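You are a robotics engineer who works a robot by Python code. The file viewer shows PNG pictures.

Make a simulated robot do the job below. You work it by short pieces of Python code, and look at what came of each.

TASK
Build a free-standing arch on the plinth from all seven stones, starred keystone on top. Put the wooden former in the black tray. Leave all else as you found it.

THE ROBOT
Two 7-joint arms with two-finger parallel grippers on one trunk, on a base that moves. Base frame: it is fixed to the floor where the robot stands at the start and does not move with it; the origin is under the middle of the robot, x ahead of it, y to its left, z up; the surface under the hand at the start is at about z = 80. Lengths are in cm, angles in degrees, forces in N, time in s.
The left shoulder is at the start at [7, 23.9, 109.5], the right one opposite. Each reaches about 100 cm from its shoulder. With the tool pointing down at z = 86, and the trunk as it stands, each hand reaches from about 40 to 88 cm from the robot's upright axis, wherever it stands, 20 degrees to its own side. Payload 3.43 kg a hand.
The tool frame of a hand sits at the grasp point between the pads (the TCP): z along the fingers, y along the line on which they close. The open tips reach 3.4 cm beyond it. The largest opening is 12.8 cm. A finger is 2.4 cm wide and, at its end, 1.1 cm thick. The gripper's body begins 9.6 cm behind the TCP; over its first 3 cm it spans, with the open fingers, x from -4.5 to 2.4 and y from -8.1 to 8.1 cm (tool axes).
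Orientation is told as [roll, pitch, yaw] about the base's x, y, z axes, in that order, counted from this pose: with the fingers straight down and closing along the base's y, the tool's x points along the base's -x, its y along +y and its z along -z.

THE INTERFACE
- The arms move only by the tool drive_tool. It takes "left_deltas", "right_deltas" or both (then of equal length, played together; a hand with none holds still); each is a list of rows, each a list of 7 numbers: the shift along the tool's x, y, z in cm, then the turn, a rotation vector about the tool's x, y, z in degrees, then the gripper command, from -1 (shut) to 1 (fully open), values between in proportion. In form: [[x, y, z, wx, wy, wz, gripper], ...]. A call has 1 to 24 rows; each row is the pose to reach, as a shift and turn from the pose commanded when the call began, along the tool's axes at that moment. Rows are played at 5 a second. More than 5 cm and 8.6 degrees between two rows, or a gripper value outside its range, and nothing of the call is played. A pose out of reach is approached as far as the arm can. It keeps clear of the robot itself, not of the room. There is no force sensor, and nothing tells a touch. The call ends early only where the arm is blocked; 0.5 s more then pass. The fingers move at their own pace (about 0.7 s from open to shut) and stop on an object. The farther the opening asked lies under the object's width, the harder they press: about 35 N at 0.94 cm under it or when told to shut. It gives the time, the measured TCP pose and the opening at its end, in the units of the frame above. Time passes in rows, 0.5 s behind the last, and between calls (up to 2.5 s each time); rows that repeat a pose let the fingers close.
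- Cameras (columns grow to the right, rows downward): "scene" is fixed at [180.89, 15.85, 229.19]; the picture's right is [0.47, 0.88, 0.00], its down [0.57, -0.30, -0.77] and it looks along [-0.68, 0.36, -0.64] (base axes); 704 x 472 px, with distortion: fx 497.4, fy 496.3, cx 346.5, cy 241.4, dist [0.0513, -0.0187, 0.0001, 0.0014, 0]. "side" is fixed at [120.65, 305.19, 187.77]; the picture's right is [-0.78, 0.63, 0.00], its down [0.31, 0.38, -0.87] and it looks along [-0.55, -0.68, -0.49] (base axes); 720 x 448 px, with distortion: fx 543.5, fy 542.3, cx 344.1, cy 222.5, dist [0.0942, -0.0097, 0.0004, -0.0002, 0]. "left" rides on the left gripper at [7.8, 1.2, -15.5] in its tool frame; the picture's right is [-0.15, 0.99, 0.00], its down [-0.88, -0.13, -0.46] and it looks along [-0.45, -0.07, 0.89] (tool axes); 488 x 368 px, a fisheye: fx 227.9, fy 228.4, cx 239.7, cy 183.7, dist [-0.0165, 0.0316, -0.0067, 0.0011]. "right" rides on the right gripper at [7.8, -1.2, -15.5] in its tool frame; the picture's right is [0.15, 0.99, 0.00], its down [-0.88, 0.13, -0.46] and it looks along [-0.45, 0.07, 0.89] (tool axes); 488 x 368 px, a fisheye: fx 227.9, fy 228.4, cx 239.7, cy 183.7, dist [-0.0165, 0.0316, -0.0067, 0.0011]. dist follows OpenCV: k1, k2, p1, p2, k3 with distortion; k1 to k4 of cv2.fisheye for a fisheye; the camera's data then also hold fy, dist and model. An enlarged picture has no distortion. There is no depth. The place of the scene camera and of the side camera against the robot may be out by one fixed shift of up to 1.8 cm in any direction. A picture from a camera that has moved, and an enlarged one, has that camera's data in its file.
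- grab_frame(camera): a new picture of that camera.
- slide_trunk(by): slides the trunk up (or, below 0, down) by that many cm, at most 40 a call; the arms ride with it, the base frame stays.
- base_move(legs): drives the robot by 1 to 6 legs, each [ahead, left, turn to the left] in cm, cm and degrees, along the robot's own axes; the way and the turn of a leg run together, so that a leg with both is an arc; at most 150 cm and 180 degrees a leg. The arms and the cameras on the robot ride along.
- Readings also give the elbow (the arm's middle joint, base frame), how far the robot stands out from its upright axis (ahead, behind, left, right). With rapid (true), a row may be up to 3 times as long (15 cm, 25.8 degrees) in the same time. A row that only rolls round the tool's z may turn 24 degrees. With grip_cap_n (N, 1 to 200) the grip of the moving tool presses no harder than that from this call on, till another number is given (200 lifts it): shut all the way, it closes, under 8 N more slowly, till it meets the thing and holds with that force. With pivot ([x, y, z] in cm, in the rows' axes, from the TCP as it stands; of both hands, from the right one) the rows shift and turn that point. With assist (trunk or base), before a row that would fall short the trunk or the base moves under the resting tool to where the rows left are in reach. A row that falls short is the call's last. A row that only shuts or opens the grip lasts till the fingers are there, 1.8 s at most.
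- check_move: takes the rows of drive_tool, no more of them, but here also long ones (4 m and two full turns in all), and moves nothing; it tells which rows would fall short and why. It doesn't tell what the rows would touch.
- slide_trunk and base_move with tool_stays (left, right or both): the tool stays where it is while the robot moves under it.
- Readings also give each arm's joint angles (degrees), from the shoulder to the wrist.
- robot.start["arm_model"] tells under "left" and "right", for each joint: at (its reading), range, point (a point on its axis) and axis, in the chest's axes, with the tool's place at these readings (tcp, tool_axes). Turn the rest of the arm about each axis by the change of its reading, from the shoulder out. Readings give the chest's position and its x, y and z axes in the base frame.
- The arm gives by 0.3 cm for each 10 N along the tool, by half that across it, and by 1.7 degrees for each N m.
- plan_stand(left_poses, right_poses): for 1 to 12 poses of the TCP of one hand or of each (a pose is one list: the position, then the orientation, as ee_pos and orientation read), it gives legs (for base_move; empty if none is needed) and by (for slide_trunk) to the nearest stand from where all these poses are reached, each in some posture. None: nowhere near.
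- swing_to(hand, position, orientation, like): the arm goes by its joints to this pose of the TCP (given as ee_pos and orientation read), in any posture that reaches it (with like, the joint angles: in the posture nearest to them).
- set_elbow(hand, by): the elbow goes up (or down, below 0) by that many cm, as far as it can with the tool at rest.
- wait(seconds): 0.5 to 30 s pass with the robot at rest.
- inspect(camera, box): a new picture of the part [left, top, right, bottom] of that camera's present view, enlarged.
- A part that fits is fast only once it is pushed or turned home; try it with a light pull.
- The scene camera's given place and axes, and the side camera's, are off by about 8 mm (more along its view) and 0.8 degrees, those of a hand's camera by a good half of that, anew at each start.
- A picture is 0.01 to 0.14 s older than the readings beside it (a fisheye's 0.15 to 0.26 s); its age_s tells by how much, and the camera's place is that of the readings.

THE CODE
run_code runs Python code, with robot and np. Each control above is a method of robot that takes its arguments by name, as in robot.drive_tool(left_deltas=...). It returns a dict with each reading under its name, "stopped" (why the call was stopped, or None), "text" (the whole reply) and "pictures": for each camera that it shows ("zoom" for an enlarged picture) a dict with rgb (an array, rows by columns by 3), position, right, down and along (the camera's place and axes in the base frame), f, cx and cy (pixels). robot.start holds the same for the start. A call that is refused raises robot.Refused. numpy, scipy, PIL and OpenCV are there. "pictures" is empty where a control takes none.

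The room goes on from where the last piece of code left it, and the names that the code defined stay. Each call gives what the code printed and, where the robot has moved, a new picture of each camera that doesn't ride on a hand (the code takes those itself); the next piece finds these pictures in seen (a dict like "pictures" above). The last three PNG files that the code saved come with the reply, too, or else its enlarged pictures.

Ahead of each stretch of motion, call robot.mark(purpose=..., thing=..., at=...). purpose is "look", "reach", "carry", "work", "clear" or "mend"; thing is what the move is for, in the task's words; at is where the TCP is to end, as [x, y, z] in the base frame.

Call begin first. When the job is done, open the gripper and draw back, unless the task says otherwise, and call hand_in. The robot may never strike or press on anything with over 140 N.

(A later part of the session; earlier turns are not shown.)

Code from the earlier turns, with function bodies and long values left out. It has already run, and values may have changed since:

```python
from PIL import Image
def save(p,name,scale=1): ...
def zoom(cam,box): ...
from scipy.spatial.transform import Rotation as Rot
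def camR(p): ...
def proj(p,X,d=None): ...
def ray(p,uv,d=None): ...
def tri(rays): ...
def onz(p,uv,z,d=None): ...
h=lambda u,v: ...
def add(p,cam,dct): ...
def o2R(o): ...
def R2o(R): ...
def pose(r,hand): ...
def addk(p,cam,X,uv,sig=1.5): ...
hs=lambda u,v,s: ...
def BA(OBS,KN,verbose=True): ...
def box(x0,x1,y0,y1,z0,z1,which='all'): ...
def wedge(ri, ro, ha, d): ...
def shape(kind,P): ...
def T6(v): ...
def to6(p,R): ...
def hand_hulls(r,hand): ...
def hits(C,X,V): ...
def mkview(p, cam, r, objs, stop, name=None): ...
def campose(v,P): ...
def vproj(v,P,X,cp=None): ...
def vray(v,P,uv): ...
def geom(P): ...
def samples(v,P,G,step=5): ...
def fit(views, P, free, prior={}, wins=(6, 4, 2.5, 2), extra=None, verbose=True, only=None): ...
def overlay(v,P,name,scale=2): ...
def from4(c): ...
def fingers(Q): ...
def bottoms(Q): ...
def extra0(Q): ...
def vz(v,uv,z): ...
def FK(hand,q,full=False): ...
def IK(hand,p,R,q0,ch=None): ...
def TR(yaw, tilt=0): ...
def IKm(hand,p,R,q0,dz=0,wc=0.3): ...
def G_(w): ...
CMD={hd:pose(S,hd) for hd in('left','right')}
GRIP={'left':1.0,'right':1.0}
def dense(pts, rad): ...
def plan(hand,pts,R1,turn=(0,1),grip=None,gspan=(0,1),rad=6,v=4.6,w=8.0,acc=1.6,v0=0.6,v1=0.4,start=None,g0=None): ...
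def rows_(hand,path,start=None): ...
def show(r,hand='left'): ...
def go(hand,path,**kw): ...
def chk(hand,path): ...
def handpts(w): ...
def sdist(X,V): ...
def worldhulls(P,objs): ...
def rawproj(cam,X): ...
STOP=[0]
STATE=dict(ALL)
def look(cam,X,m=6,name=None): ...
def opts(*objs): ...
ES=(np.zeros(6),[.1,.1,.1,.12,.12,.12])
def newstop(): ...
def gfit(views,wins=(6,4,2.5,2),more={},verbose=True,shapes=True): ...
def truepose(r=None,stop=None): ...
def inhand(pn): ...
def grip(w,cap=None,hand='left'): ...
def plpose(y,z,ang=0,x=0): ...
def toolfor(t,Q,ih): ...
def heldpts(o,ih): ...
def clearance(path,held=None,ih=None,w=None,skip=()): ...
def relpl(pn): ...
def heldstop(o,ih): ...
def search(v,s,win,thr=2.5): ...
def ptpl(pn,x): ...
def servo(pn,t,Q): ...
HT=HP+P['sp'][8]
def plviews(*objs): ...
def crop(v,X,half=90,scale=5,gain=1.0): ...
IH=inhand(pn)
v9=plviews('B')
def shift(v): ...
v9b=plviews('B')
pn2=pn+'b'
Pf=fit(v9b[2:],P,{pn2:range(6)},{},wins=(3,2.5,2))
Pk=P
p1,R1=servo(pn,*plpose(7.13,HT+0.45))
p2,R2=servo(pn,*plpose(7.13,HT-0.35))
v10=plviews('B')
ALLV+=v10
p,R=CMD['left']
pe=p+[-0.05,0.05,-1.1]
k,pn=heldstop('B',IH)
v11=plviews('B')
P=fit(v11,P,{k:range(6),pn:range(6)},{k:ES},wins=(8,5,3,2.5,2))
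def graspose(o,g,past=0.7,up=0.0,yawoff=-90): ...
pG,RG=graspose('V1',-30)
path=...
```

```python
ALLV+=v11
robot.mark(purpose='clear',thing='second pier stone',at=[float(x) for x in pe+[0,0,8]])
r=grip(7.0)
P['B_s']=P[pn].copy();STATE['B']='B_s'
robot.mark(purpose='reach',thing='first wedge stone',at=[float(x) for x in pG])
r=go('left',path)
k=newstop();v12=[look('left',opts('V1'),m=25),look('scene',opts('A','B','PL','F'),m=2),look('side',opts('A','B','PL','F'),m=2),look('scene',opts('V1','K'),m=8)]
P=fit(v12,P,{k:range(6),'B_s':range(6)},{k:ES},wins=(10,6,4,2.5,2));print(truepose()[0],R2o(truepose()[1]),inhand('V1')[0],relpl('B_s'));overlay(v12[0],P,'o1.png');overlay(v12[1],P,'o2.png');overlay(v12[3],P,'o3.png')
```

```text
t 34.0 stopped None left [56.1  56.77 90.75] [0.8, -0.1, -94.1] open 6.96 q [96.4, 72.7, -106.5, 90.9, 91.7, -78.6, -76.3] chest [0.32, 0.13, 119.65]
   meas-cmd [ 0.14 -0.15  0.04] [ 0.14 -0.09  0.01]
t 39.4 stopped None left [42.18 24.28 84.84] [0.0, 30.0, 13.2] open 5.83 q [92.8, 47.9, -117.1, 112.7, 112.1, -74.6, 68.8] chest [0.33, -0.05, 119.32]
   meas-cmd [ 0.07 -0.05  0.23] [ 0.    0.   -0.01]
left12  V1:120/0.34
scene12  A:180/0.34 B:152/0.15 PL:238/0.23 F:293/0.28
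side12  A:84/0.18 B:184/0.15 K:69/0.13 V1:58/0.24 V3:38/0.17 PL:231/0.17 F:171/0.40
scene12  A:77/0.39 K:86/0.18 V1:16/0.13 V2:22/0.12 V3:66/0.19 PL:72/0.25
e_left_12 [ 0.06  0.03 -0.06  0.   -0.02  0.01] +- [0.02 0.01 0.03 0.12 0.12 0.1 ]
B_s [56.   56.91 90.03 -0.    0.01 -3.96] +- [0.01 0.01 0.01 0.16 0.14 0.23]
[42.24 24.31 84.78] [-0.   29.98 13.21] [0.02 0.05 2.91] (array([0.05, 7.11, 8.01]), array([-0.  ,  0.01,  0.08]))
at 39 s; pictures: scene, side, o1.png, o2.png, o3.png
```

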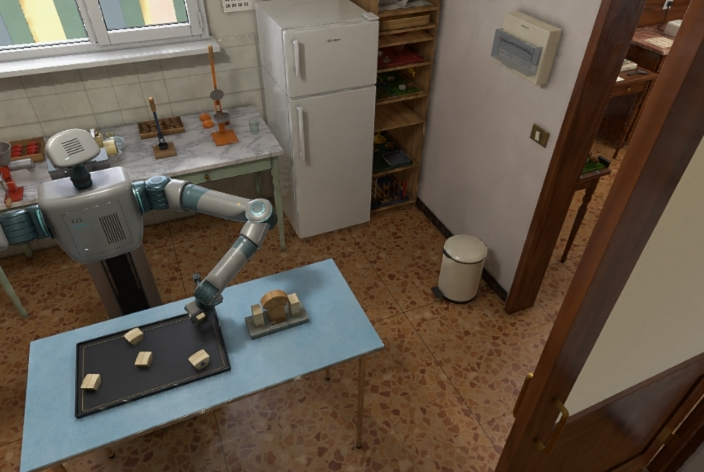

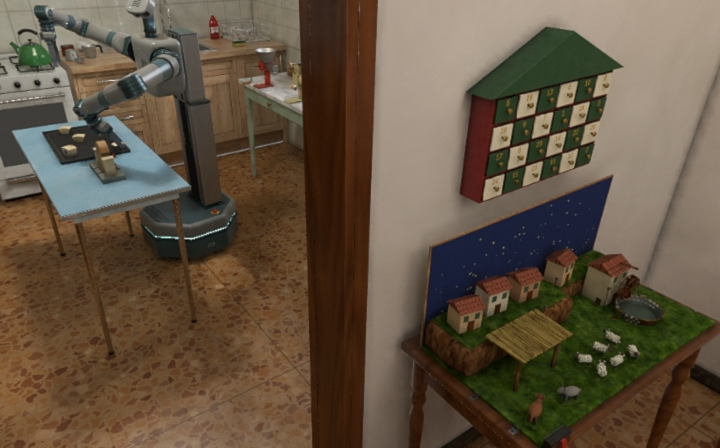

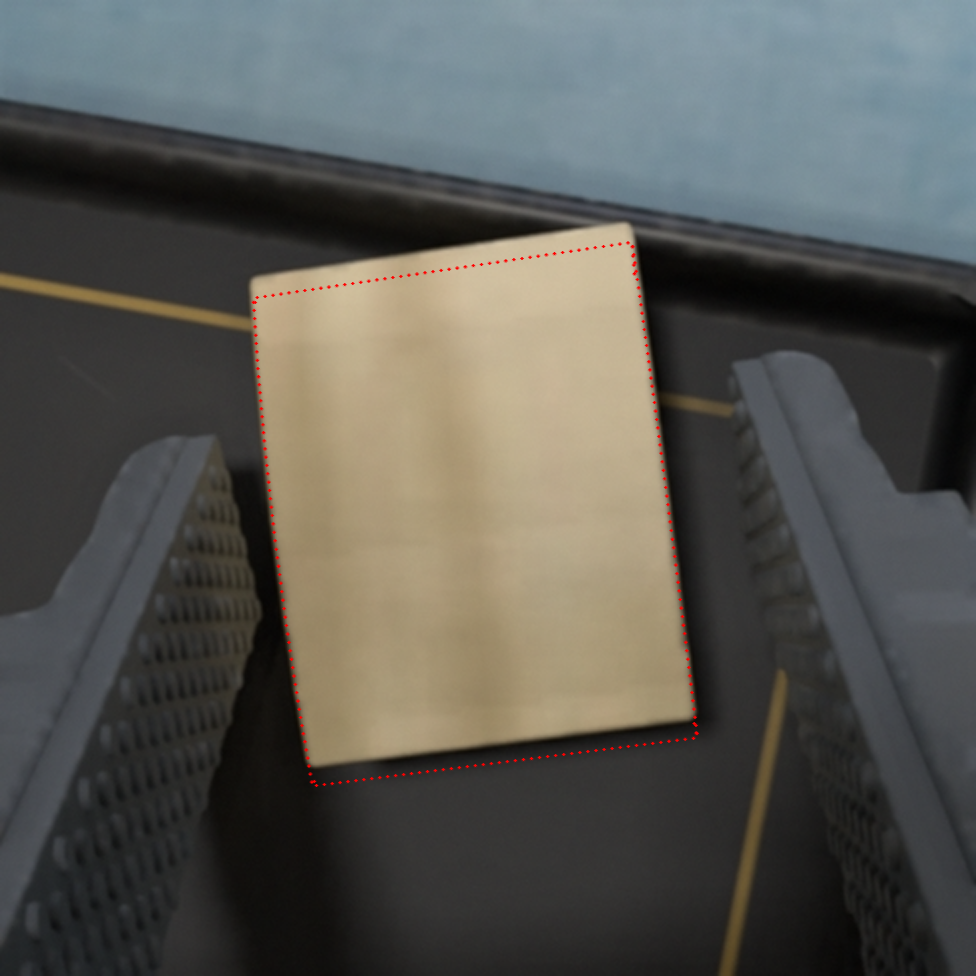

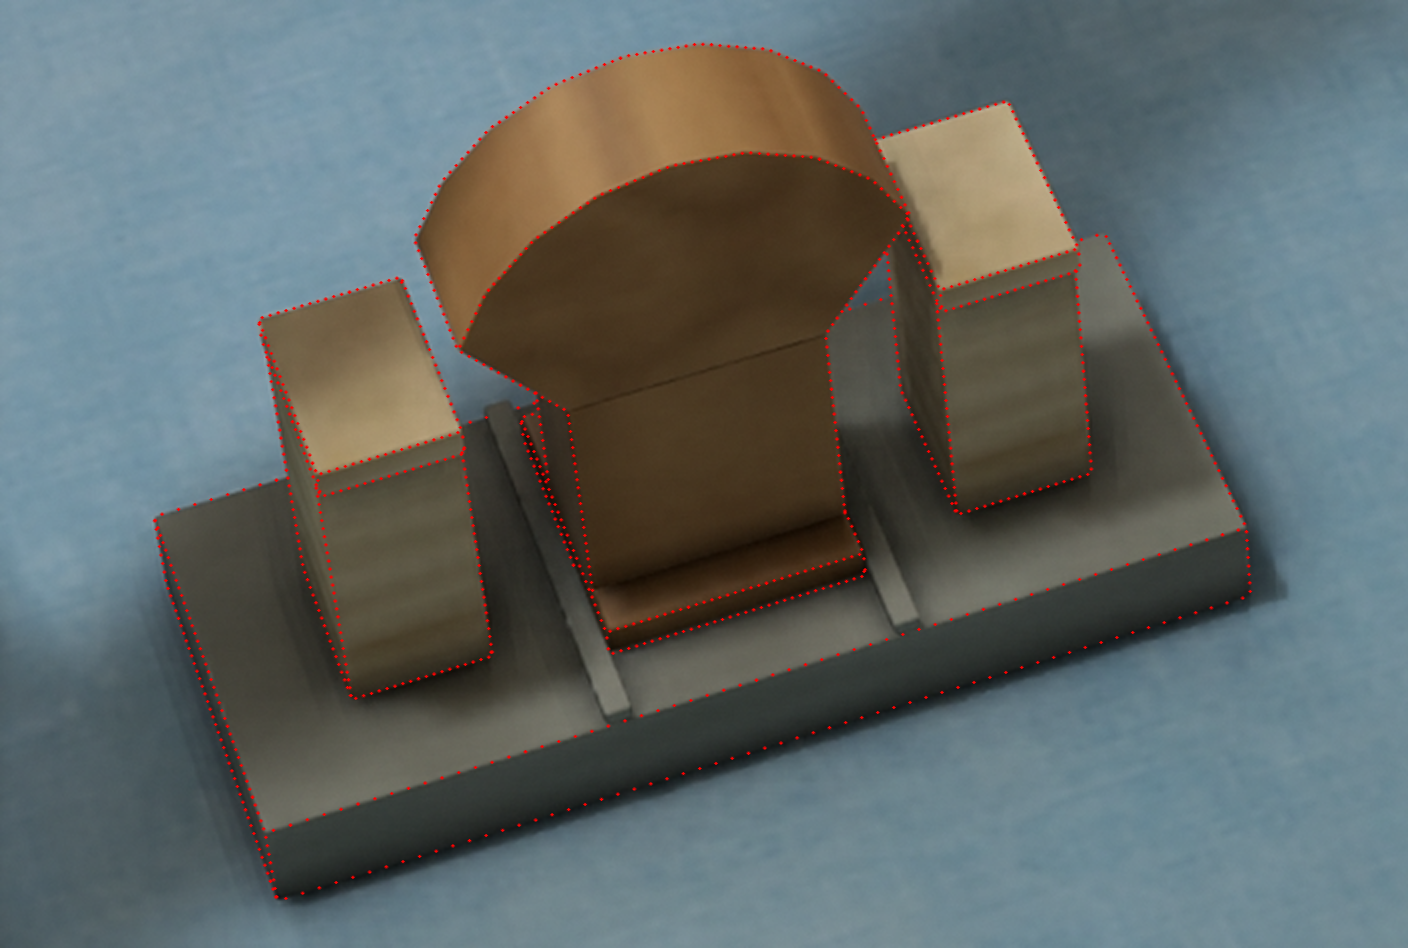

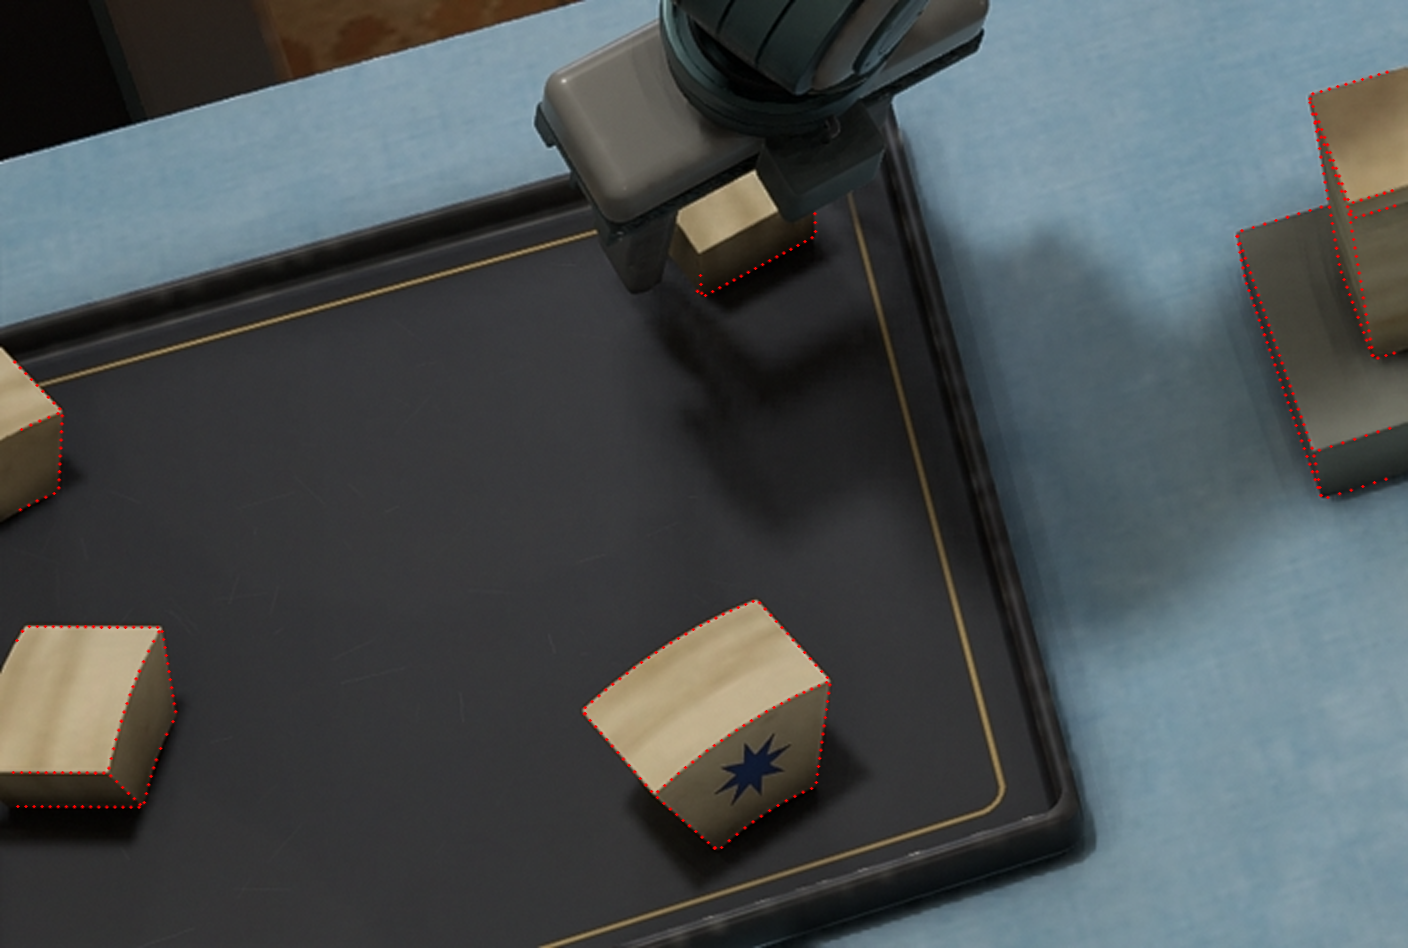

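```python
P=fit(v12[:1],P,{k:range(6)},{k:ES},wins=(16,12,8,4,2.5,2));print(truepose()[0],inhand('V1')[0])
ALLV+=v12
def gripfit(o,others=(),cap=15):
    global P
    r=grip(0,cap=cap)
    k=newstop();pn='%s_%d'%(o,STOP[0]);P[pn]=P[STATE[o]].copy();old=P[pn].copy();STATE[o]=pn
    vs=[look('left',opts(o),m=25),look('scene',opts(o),m=25),look('side',opts(o),m=20)]
    if others: vs.append(look('left',opts(o,*others)))
    P=fit(vs,P,{k:range(6)},{k:ES},wins=(16,12,8,4),verbose=False)
    P=fit(vs,P,{k:range(6),pn:range(6)},{k:ES,pn:(old,[.2,.2,.05,.5,.5,1])},wins=(5,3,2.5,2));ih=inhand(pn)
    print('moved',P[pn]-old,'tcp',truepose()[0],R2o(truepose()[1]),'in hand',ih[0],Rot.from_matrix(ih[1]).as_euler('xyz',degrees=True));overlay(vs[0],P,'o1.png');ALLV.extend(vs)
    return ih
IH=gripfit('V1')
```

```text
left12  V1:176/0.10
e_left_12 [ 0.27  0.08 -0.07  0.   -0.02  0.04] +- [0.01 0.01 0.02 0.12 0.12 0.08]
[42.45 24.36 84.77] [0.22 0.05 3.01]
t 40.8 stopped None left [42.09 24.42 84.67] [0.1, 30.0, 13.2] open 4.18 q [92.7, 47.9, -117.1, 112.5, 112.2, -74.7, 68.6] chest [0.31, -0.06, 119.33]
   meas-cmd [-0.02  0.09  0.06] [ 0.08  0.02 -0.06]
left13  V1:116/0.09
scene13  V1:20/0.47 PL:54/0.13
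side13  A:78/0.12 B:139/0.16 K:15/0.18 V1:60/0.13 V3:62/0.16 PL:65/0.10 F:163/0.36
e_left_13 [ 0.1   0.08 -0.14  0.01 -0.01 -0.  ] +- [0.03 0.05 0.04 0.12 0.12 0.12]
V1_13 [ 40.74  24.11  82.26   0.03   0.03 103.31] +- [0.03 0.05 0.03 0.35 0.39 0.2 ]
moved [-0.06  0.09 -0.01  0.03  0.03  0.1 ] tcp [42.19 24.5  84.53] [ 0.1  29.98 13.2 ] in hand [ 0.16 -0.06  2.71] [150.04  -0.18  89.92]
at 41 s; pictures: scene, side, o1.png
```

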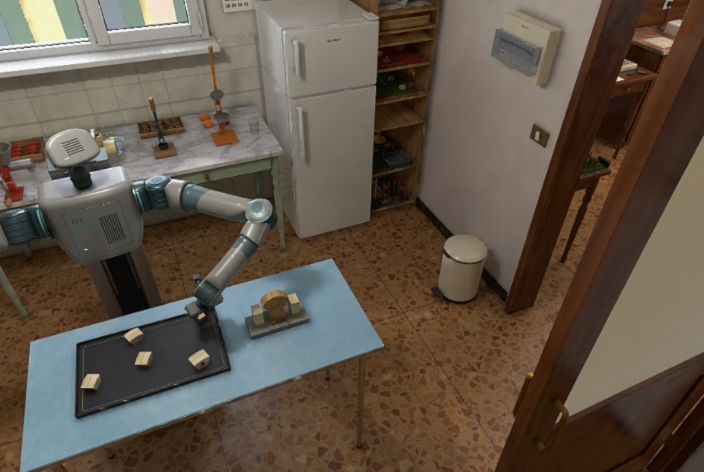

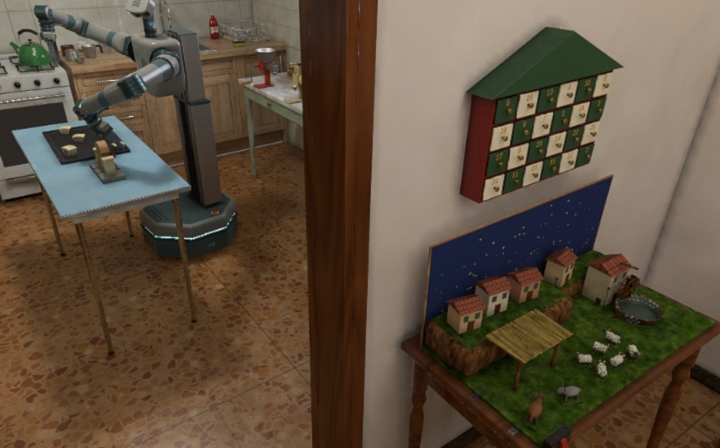

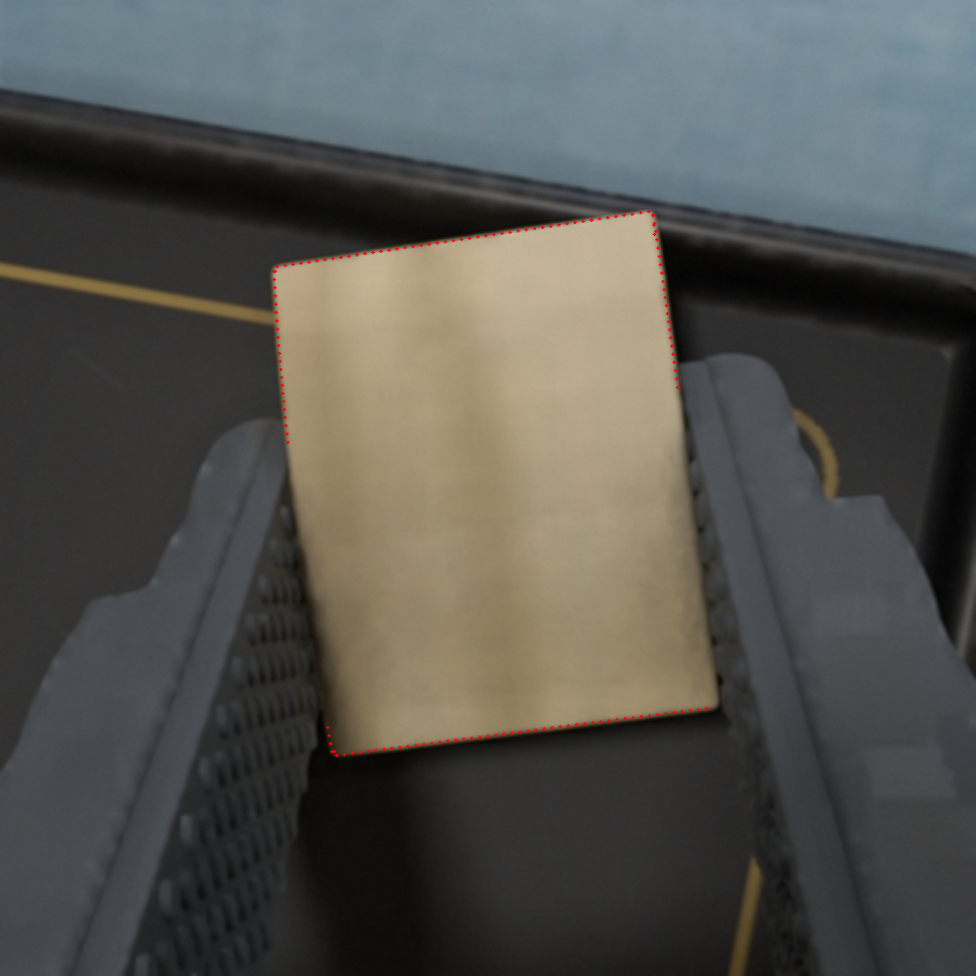

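```python
lv=[v for v in ALLV if v['cam']=='left'];seen_=set();TC=[];RC=[]
for v in lv:
    if v['stop'] in seen_: continue
    seen_.add(v['stop']);p,R=pose(v['r'],'left');TC.append(R.T@(v['C']-p));RC.append(R.T@v['R'])
TCAM=np.mean(TC,0);RCAM=Rot.from_matrix(np.array(RC)).mean().as_matrix();print(TCAM,np.std(TC,0))
def inhand(pn,v=None):
    v=v or [v for v in ALLV if v['cam']=='left' and v['stop']==STOP[0]][-1]
    C,R=campose(v,P);d=P['c_left'];R=R@Rot.from_rotvec(np.radians(d[3:])).as_matrix().T;C=C-R@d[:3]
    Rt=R@RCAM.T;p=C-Rt@TCAM;t,Q=T6(P[pn]);return Rt.T@(t-p),Rt.T@Q
IH=inhand(STATE['V1']);print(IH[0])
def ringpose(ang,cy,cz,x=0.02):
    a=np.radians(ang);return plpose(cy+7.16*np.sin(a),cz+7.16*np.cos(a),ang,x)
def ringrel(pn):
    a,e=relpl(pn);c=ptpl(pn,[0,0,-7.16]);return 'x %.2f centre y %.2f z %.2f ang %.2f pitch %.2f yaw %.2f'%(a[0],c[1],c[2],-e[0],e[1],e[2])
t,Q=ringpose(72,0.10+0.35,8.03+0.55);pT,RT=toolfor(t,Q,IH);print(pT,R2o(RT),RT[:,2],RT[:,0])
p0=CMD['left'][0]
path=plan('left',[p0+[0,0,6],[47,42,100],[52,60,102],pT+[0,2.5,4],pT],RT,turn=(0.05,0.88),rad=[5,8,6,3],v=4.2,acc=1.0,v0=0.4,v1=0.2,w=8.2)
clearance(path,'V1',IH,w=4.2);chk('left',path)
```

```text
[  7.8    1.11 -15.52] [0.08 0.08 0.07]
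[0.25 0.06 2.83]
[56.04 58.77 95.09] [  0.17 -41.82 -94.08] [-0.04 -0.67 -0.75] [ 0.05  0.74 -0.67]
23 rows A:7.1/z81.2 A:7.0/z82.9 A:6.3/z85.2 A:8.1/z87.4 A:7.2/z88.6 A:5.6/z89.6 A:5.3/z90.5 A:4.6/z91.4 A:3.8/z92.2 A:4.2/z92.9 F:3.6/z93.6 F:3.0/z94.2 F:2.5/z94.8 F:2.3/z95.3 F:1.7/z95.7 F:1.5/z96.3 F:2.7/z96.7 F:4.2/z96.5 F:3.9/z95.1 F:2.7/z93.2 F:1.4/z91.9 F:0.8/z91.0 F:0.5/z90.6
23 rows: every row is in reach
at 41 s; pictures: scene, side
```

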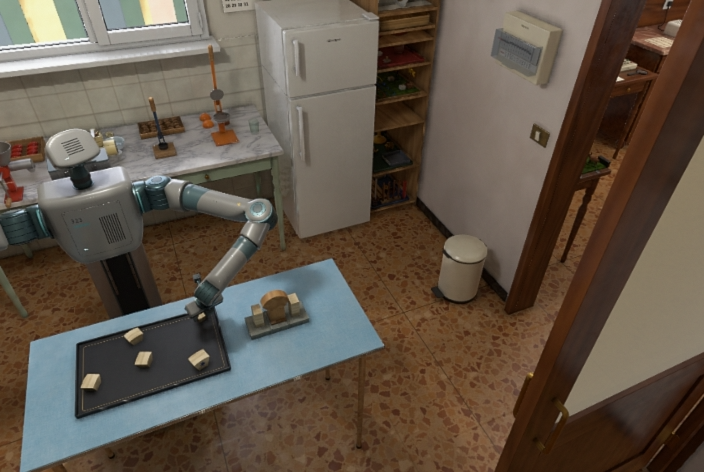

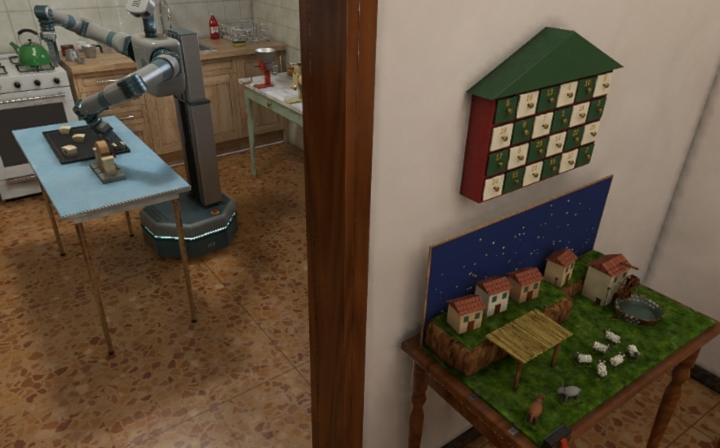

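```python
path=plan('left',[p0+[0,0,6],[46,42,101],[51.5,61,103],pT+[0,2.5,4],pT],RT,turn=(0.05,0.88),rad=[5,8,6,3],v=4.2,acc=1.0,v0=0.4,v1=0.2,w=8.2)
clearance(path,'V1',IH,w=4.2)
robot.mark(purpose='carry',thing='first wedge stone',at=[float(x) for x in pT])
r=go('left',path)
def archviews(o):
    X=opts(o,'A','B','F');top=X[X[:,2]>88]
    return [look('left',opts(o),m=25),look('left',opts(o,'PL','F')),look('scene',np.r_[top,opts(o)],m=3),look('side',np.r_[top,opts(o)],m=3)]
def measure(o,ih,guess=None,pics=True):
    global P
    k,pn=heldstop(o,ih)
    if guess is not None: P[pn]=to6(*guess)
    vs=archviews(o)
    P=fit(vs[2:],P,{pn:range(3)},{pn:(P[pn].copy(),[.3,.3,.3,1,1,1])},wins=(8,5,3),verbose=False,only=[o])
    P=fit(vs[:2],P,{k:range(6)},{k:ES},wins=(16,12,8,4),verbose=False)
    pr=P[pn].copy()
    P=fit(vs,P,{k:range(6),pn:range(6)},{k:ES,pn:(pr,[1,1,1,1.5,1.5,1.5])},wins=(6,4,2.5,2));ALLV.extend(vs)
    print(ringrel(pn),'| in hand',inhand(pn)[0],Rot.from_matrix(inhand(pn)[1]).as_euler('xyz',degrees=True))
    if pics: overlay(vs[0],P,'o1.png');overlay(vs[2],P,'o2.png');overlay(vs[3],P,'o3.png')
    return pn,vs
pn,vs=measure('V1',IH)
```

```text
23 rows A:7.1/z81.2 A:7.0/z82.9 A:6.3/z85.3 A:8.3/z87.7 A:7.2/z89.0 A:5.9/z90.2 A:5.8/z91.3 A:5.2/z92.3 A:4.7/z93.2 F:4.8/z94.0 F:4.0/z94.7 F:3.4/z95.4 F:3.2/z95.9 F:2.9/z96.3 F:2.6/z96.8 F:2.6/z97.3 F:4.2/z97.7 F:5.1/z96.9 F:4.1/z95.1 F:2.7/z93.3 F:1.4/z91.9 F:0.8/z91.0 F:0.5/z90.6
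t 46.5 stopped None left [56.02 58.87 94.96] [-0.1, -42.0, -93.9] open 4.18 q [87.4, 68.5, -99.6, 53.7, 135.7, -94.8, -111.3] chest [0.33, -0.03, 119.81]
   meas-cmd [-0.02  0.1  -0.13] [-0.16  0.21 -0.  ]
left14  B:122/0.29 V1:122/0.22 V2:45/0.14 V3:13/0.35 V4:18/0.33 PL:48/0.35 F:68/0.53
left14  B:110/0.24 V1:63/0.21 V2:25/0.37 V3:8/0.50 V4:10/0.64 PL:175/0.38 F:38/0.36
scene14  A:190/0.57 B:181/0.32 V1:116/0.24 PL:31/0.52 F:325/0.36
side14  A:129/0.28 B:152/0.30 V1:90/0.27 V3:41/0.57 PL:42/0.18 F:58/0.25
e_left_14 [-0.01  0.3  -0.08  0.01  0.04  0.09] +- [0.01 0.01 0.01 0.02 0.04 0.03]
V1_14 [ 55.95  57.46  92.68 -71.74   0.32  -4.07] +- [0.01 0.01 0.01 0.23 0.16 0.21]
x -0.04 centre y 0.85 z 8.41 ang 71.74 pitch 0.32 yaw -0.03 | in hand [0.25 0.06 2.78] [150.13  -0.25  89.99]
at 46 s; pictures: scene, side, o1.png, o2.png, o3.png
```

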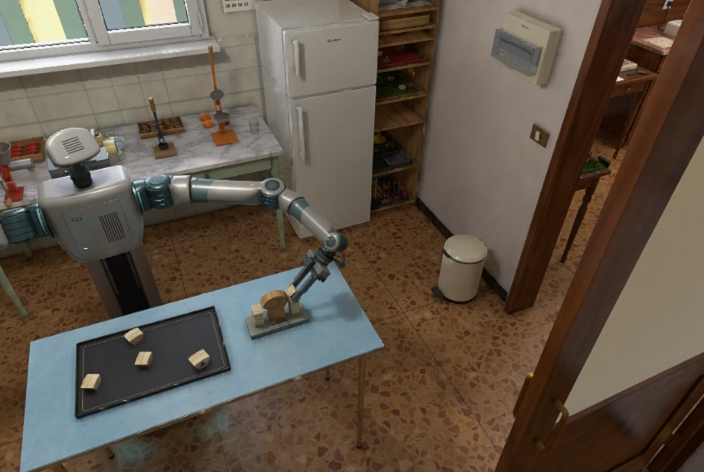

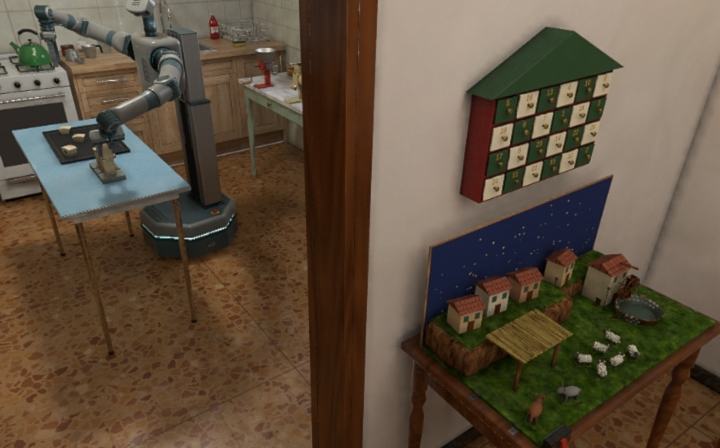

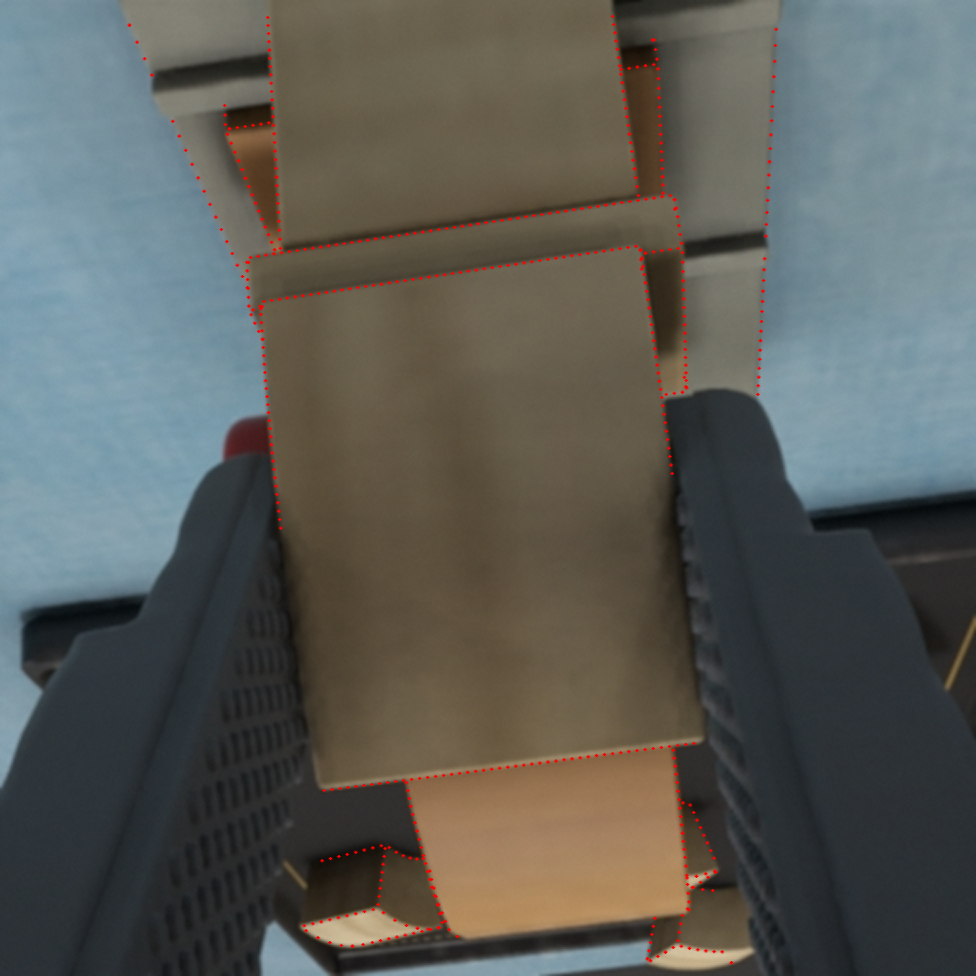

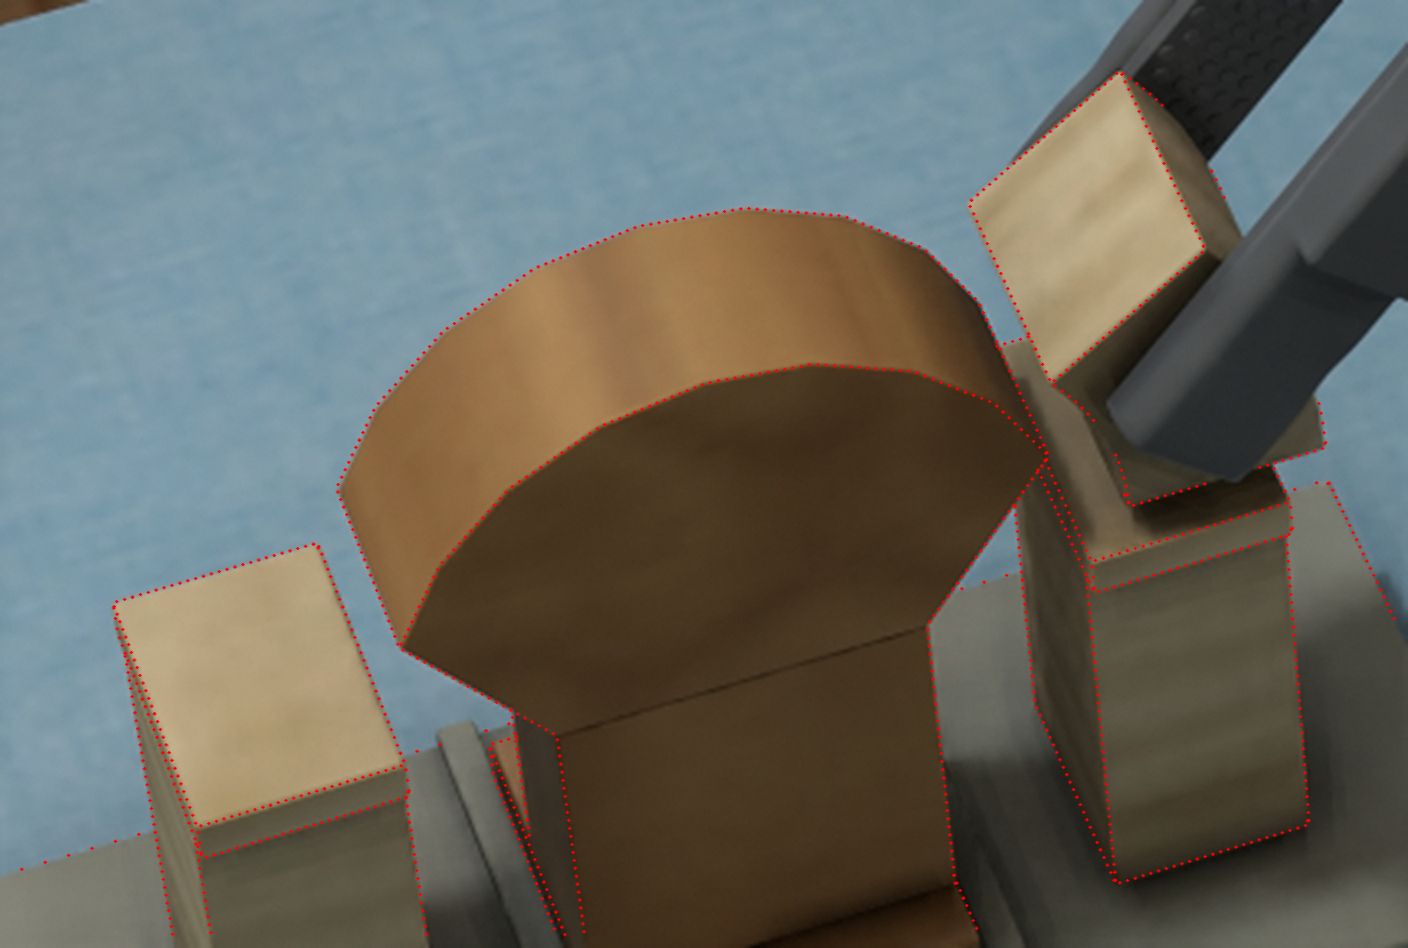

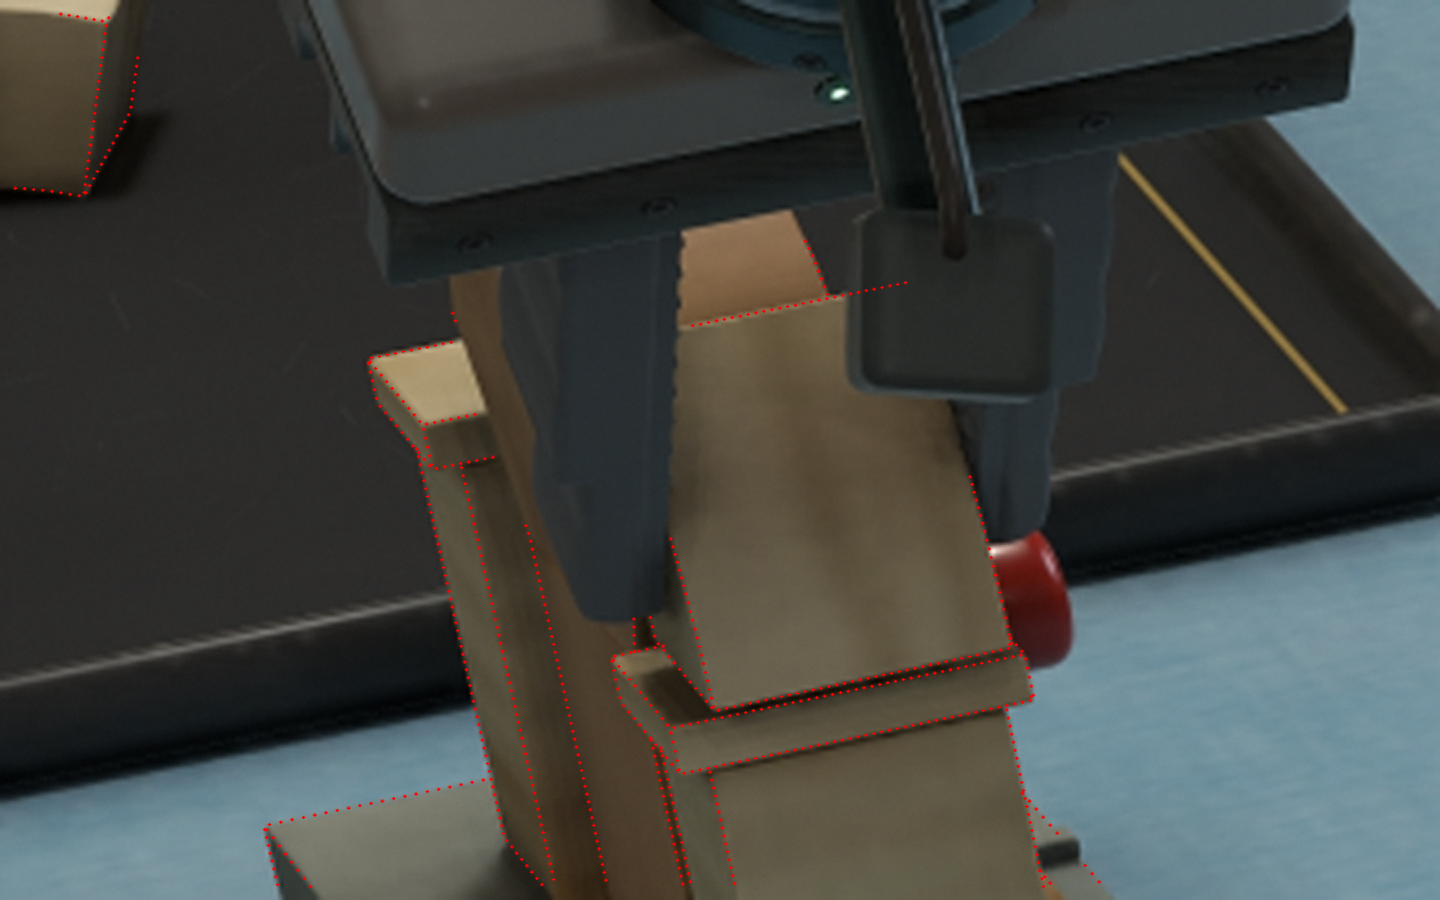

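```python
def creep(pn,tgt,n=2,purpose='carry',thing='stone'):
    p1,R1=servo(pn,*tgt);p,R=CMD['left'];print('shift',p1-p)
    robot.mark(purpose=purpose,thing=thing,at=[float(x) for x in p1])
    fr=[1.0] if n==1 else ([0.7,1.0] if n==2 else [0.5,0.87,1.0])
    return go('left',[(p+(p1-p)*f,R1,GRIP['left']) for f in fr])
IH=inhand(pn);tg=ringpose(72,0.2,8.03+0.12)
r=creep(pn,tg,thing='first wedge stone')
pn,vs=measure('V1',IH,tg)
```

```text
shift [-0.   -0.63 -0.29]
t 47.2 stopped None left [56.11 58.11 94.73] [0.5, -42.1, -94.5] open 4.18 q [87.1, 69.0, -99.3, 55.6, 135.9, -93.5, -110.7] chest [0.33, -0.03, 119.81]
   meas-cmd [ 0.07 -0.03 -0.06] [-0.01  0.08 -0.23]
left15  B:166/0.29 V1:120/0.41 V2:38/0.18 V3:14/0.32 V4:16/0.25 PL:50/0.39 F:68/0.43
left15  B:128/0.26 V1:61/0.38 V2:17/0.35 V3:8/0.62 V4:13/0.50 PL:172/0.33 F:36/0.50
scene15  A:190/0.56 B:176/0.31 V1:105/0.21 PL:31/0.52 F:311/0.40
side15  A:124/0.30 B:155/0.23 V1:92/0.30 V3:37/0.50 PL:42/0.18 F:52/0.35
e_left_15 [-0.    0.34 -0.06  0.08  0.04  0.11] +- [0.01 0.01 0.01 0.02 0.04 0.03]
V1_15 [ 55.98  56.81  92.53 -71.95   0.16  -4.37] +- [0.01 0.01 0.01 0.24 0.18 0.23]
x 0.03 centre y 0.19 z 8.29 ang 71.95 pitch 0.16 yaw -0.33 | in hand [0.24 0.04 2.86] [150.1   -0.62  89.99]
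at 47 s; pictures: scene, side, o1.png, o2.png, o3.png
```

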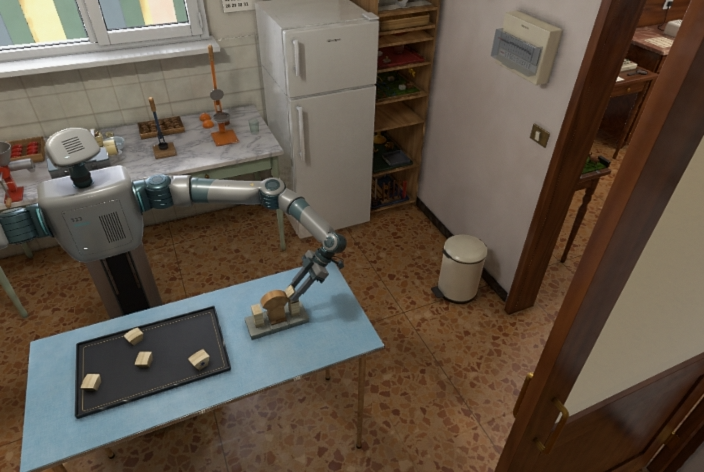

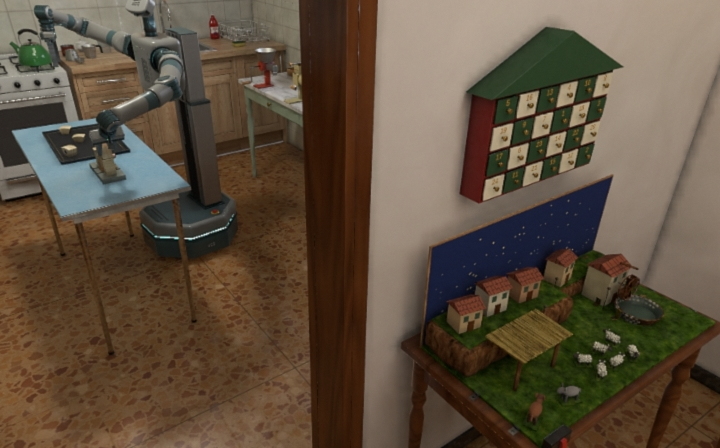

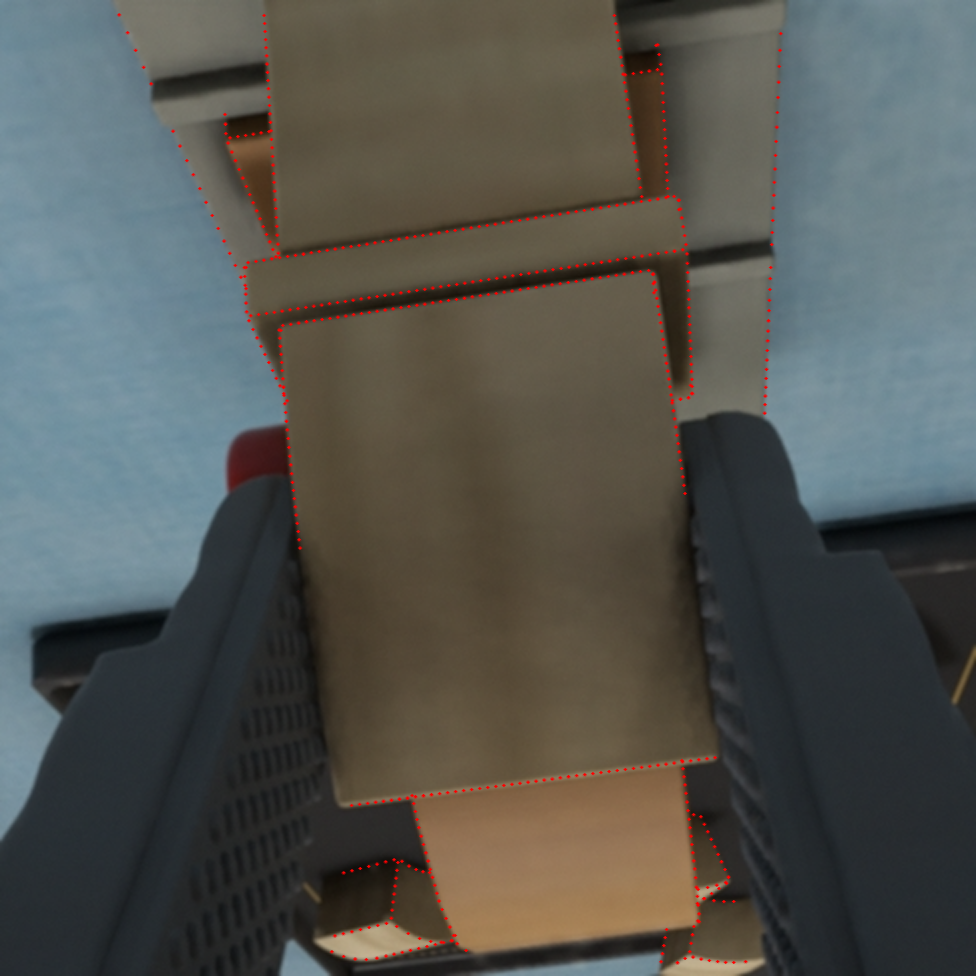

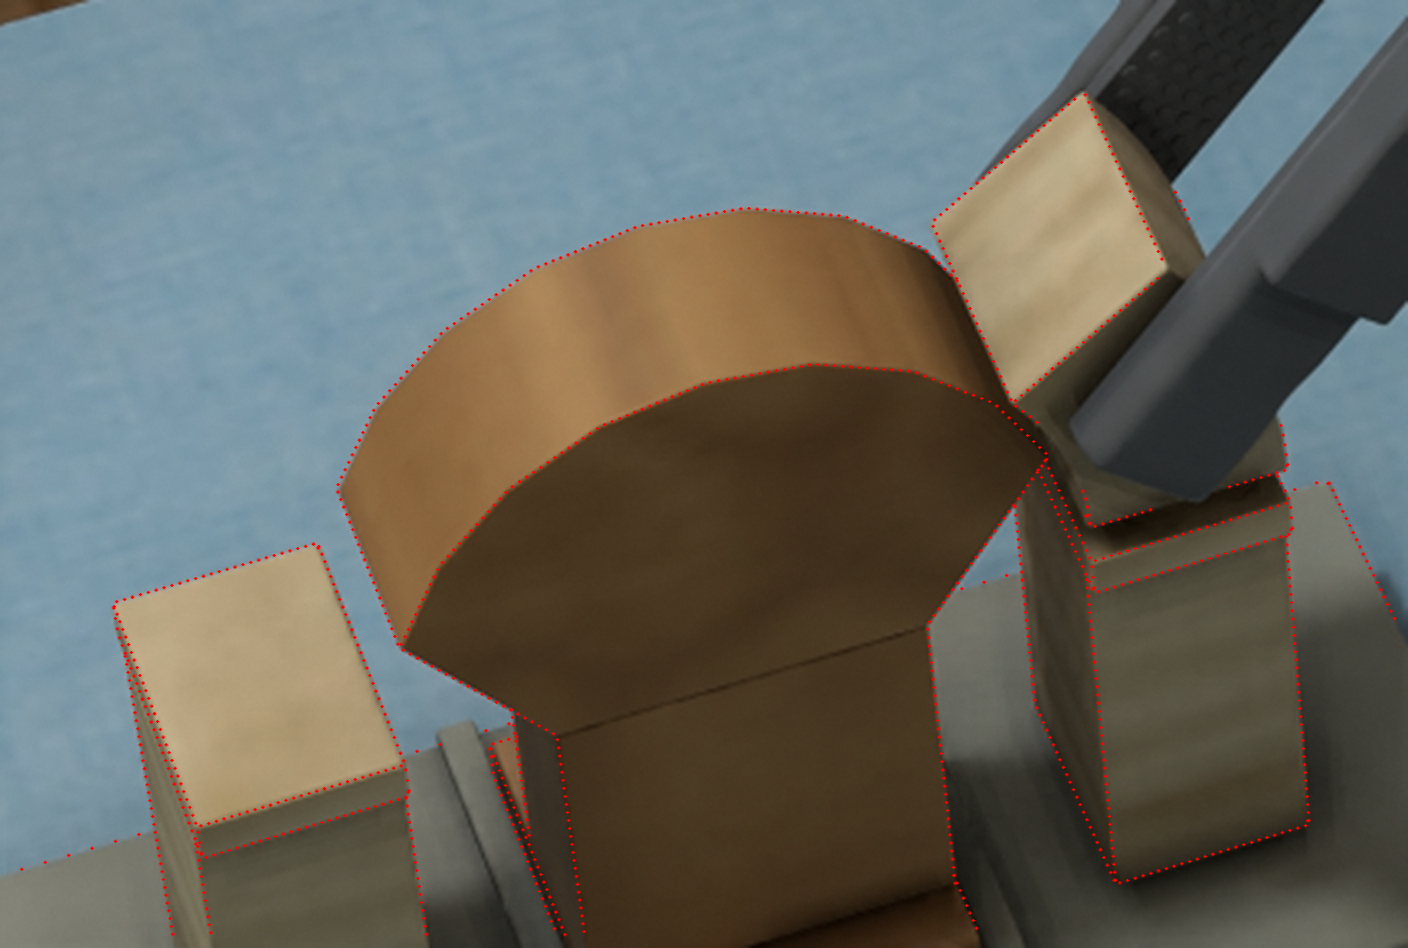

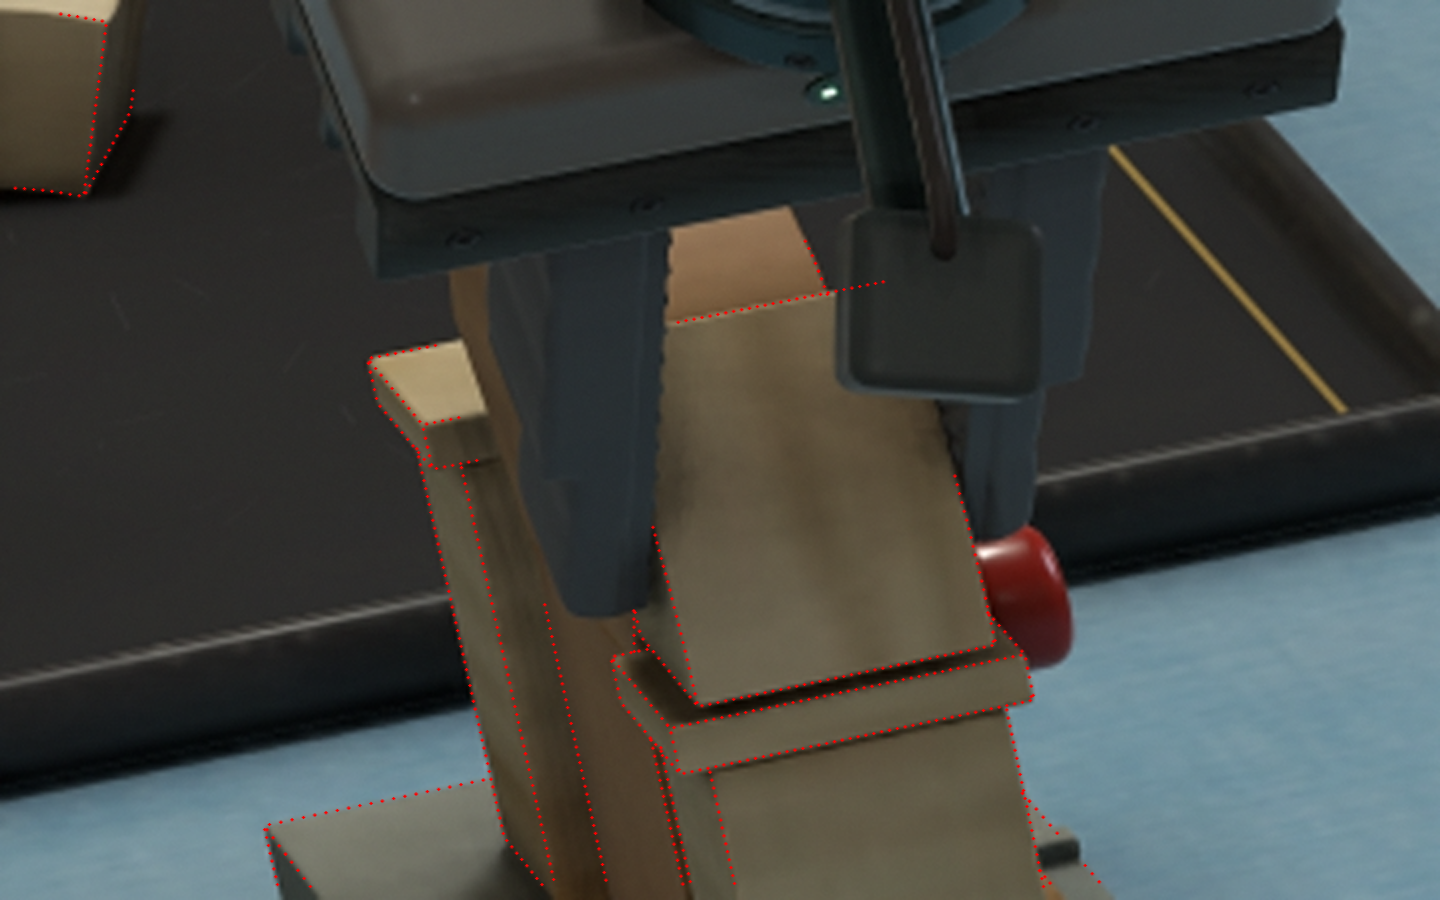

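```python
tg=ringpose(72,0.11,8.02)
r=creep(pn,tg,thing='first wedge stone')
pn,vs=measure('V1',IH,tg)
```

```text
shift [-0.03 -0.08 -0.28]
t 47.8 stopped None left [55.99 58.15 94.69] [0.5, -42.1, -94.0] open 4.18 q [86.9, 69.3, -99.2, 56.1, 136.0, -92.9, -110.3] chest [0.33, -0.03, 119.81]
   meas-cmd [-0.01  0.09  0.17] [ 0.05  0.23 -0.06]
left16  A:2/1.41 B:172/0.29 V1:147/0.43 V2:30/0.44 V3:12/0.24 V4:5/0.44 PL:50/0.29 F:64/0.49
left16  A:1/0.09 B:133/0.29 V1:73/0.34 V2:20/0.24 V3:7/0.27 V4:12/0.27 PL:174/0.38 F:37/0.46
scene16  A:197/0.50 B:172/0.30 V1:132/0.64 PL:27/0.50 F:308/0.38
side16  A:127/0.25 B:153/0.24 V1:100/0.40 V3:41/0.53 PL:42/0.20 F:56/0.34
e_left_16 [-0.06  0.16 -0.09  0.01  0.07 -0.33] +- [0.01 0.01 0.01 0.03 0.04 0.03]
V1_16 [ 55.98  56.67  92.26 -72.02  -0.15  -4.35] +- [0.01 0.01 0.01 0.24 0.15 0.2 ]
x 0.04 centre y 0.06 z 8.03 ang 72.02 pitch -0.15 yaw -0.31 | in hand [0.34 0.04 2.81] [150.08  -0.5   90.3 ]
at 48 s; pictures: scene, side, o1.png, o2.png, o3.png
```

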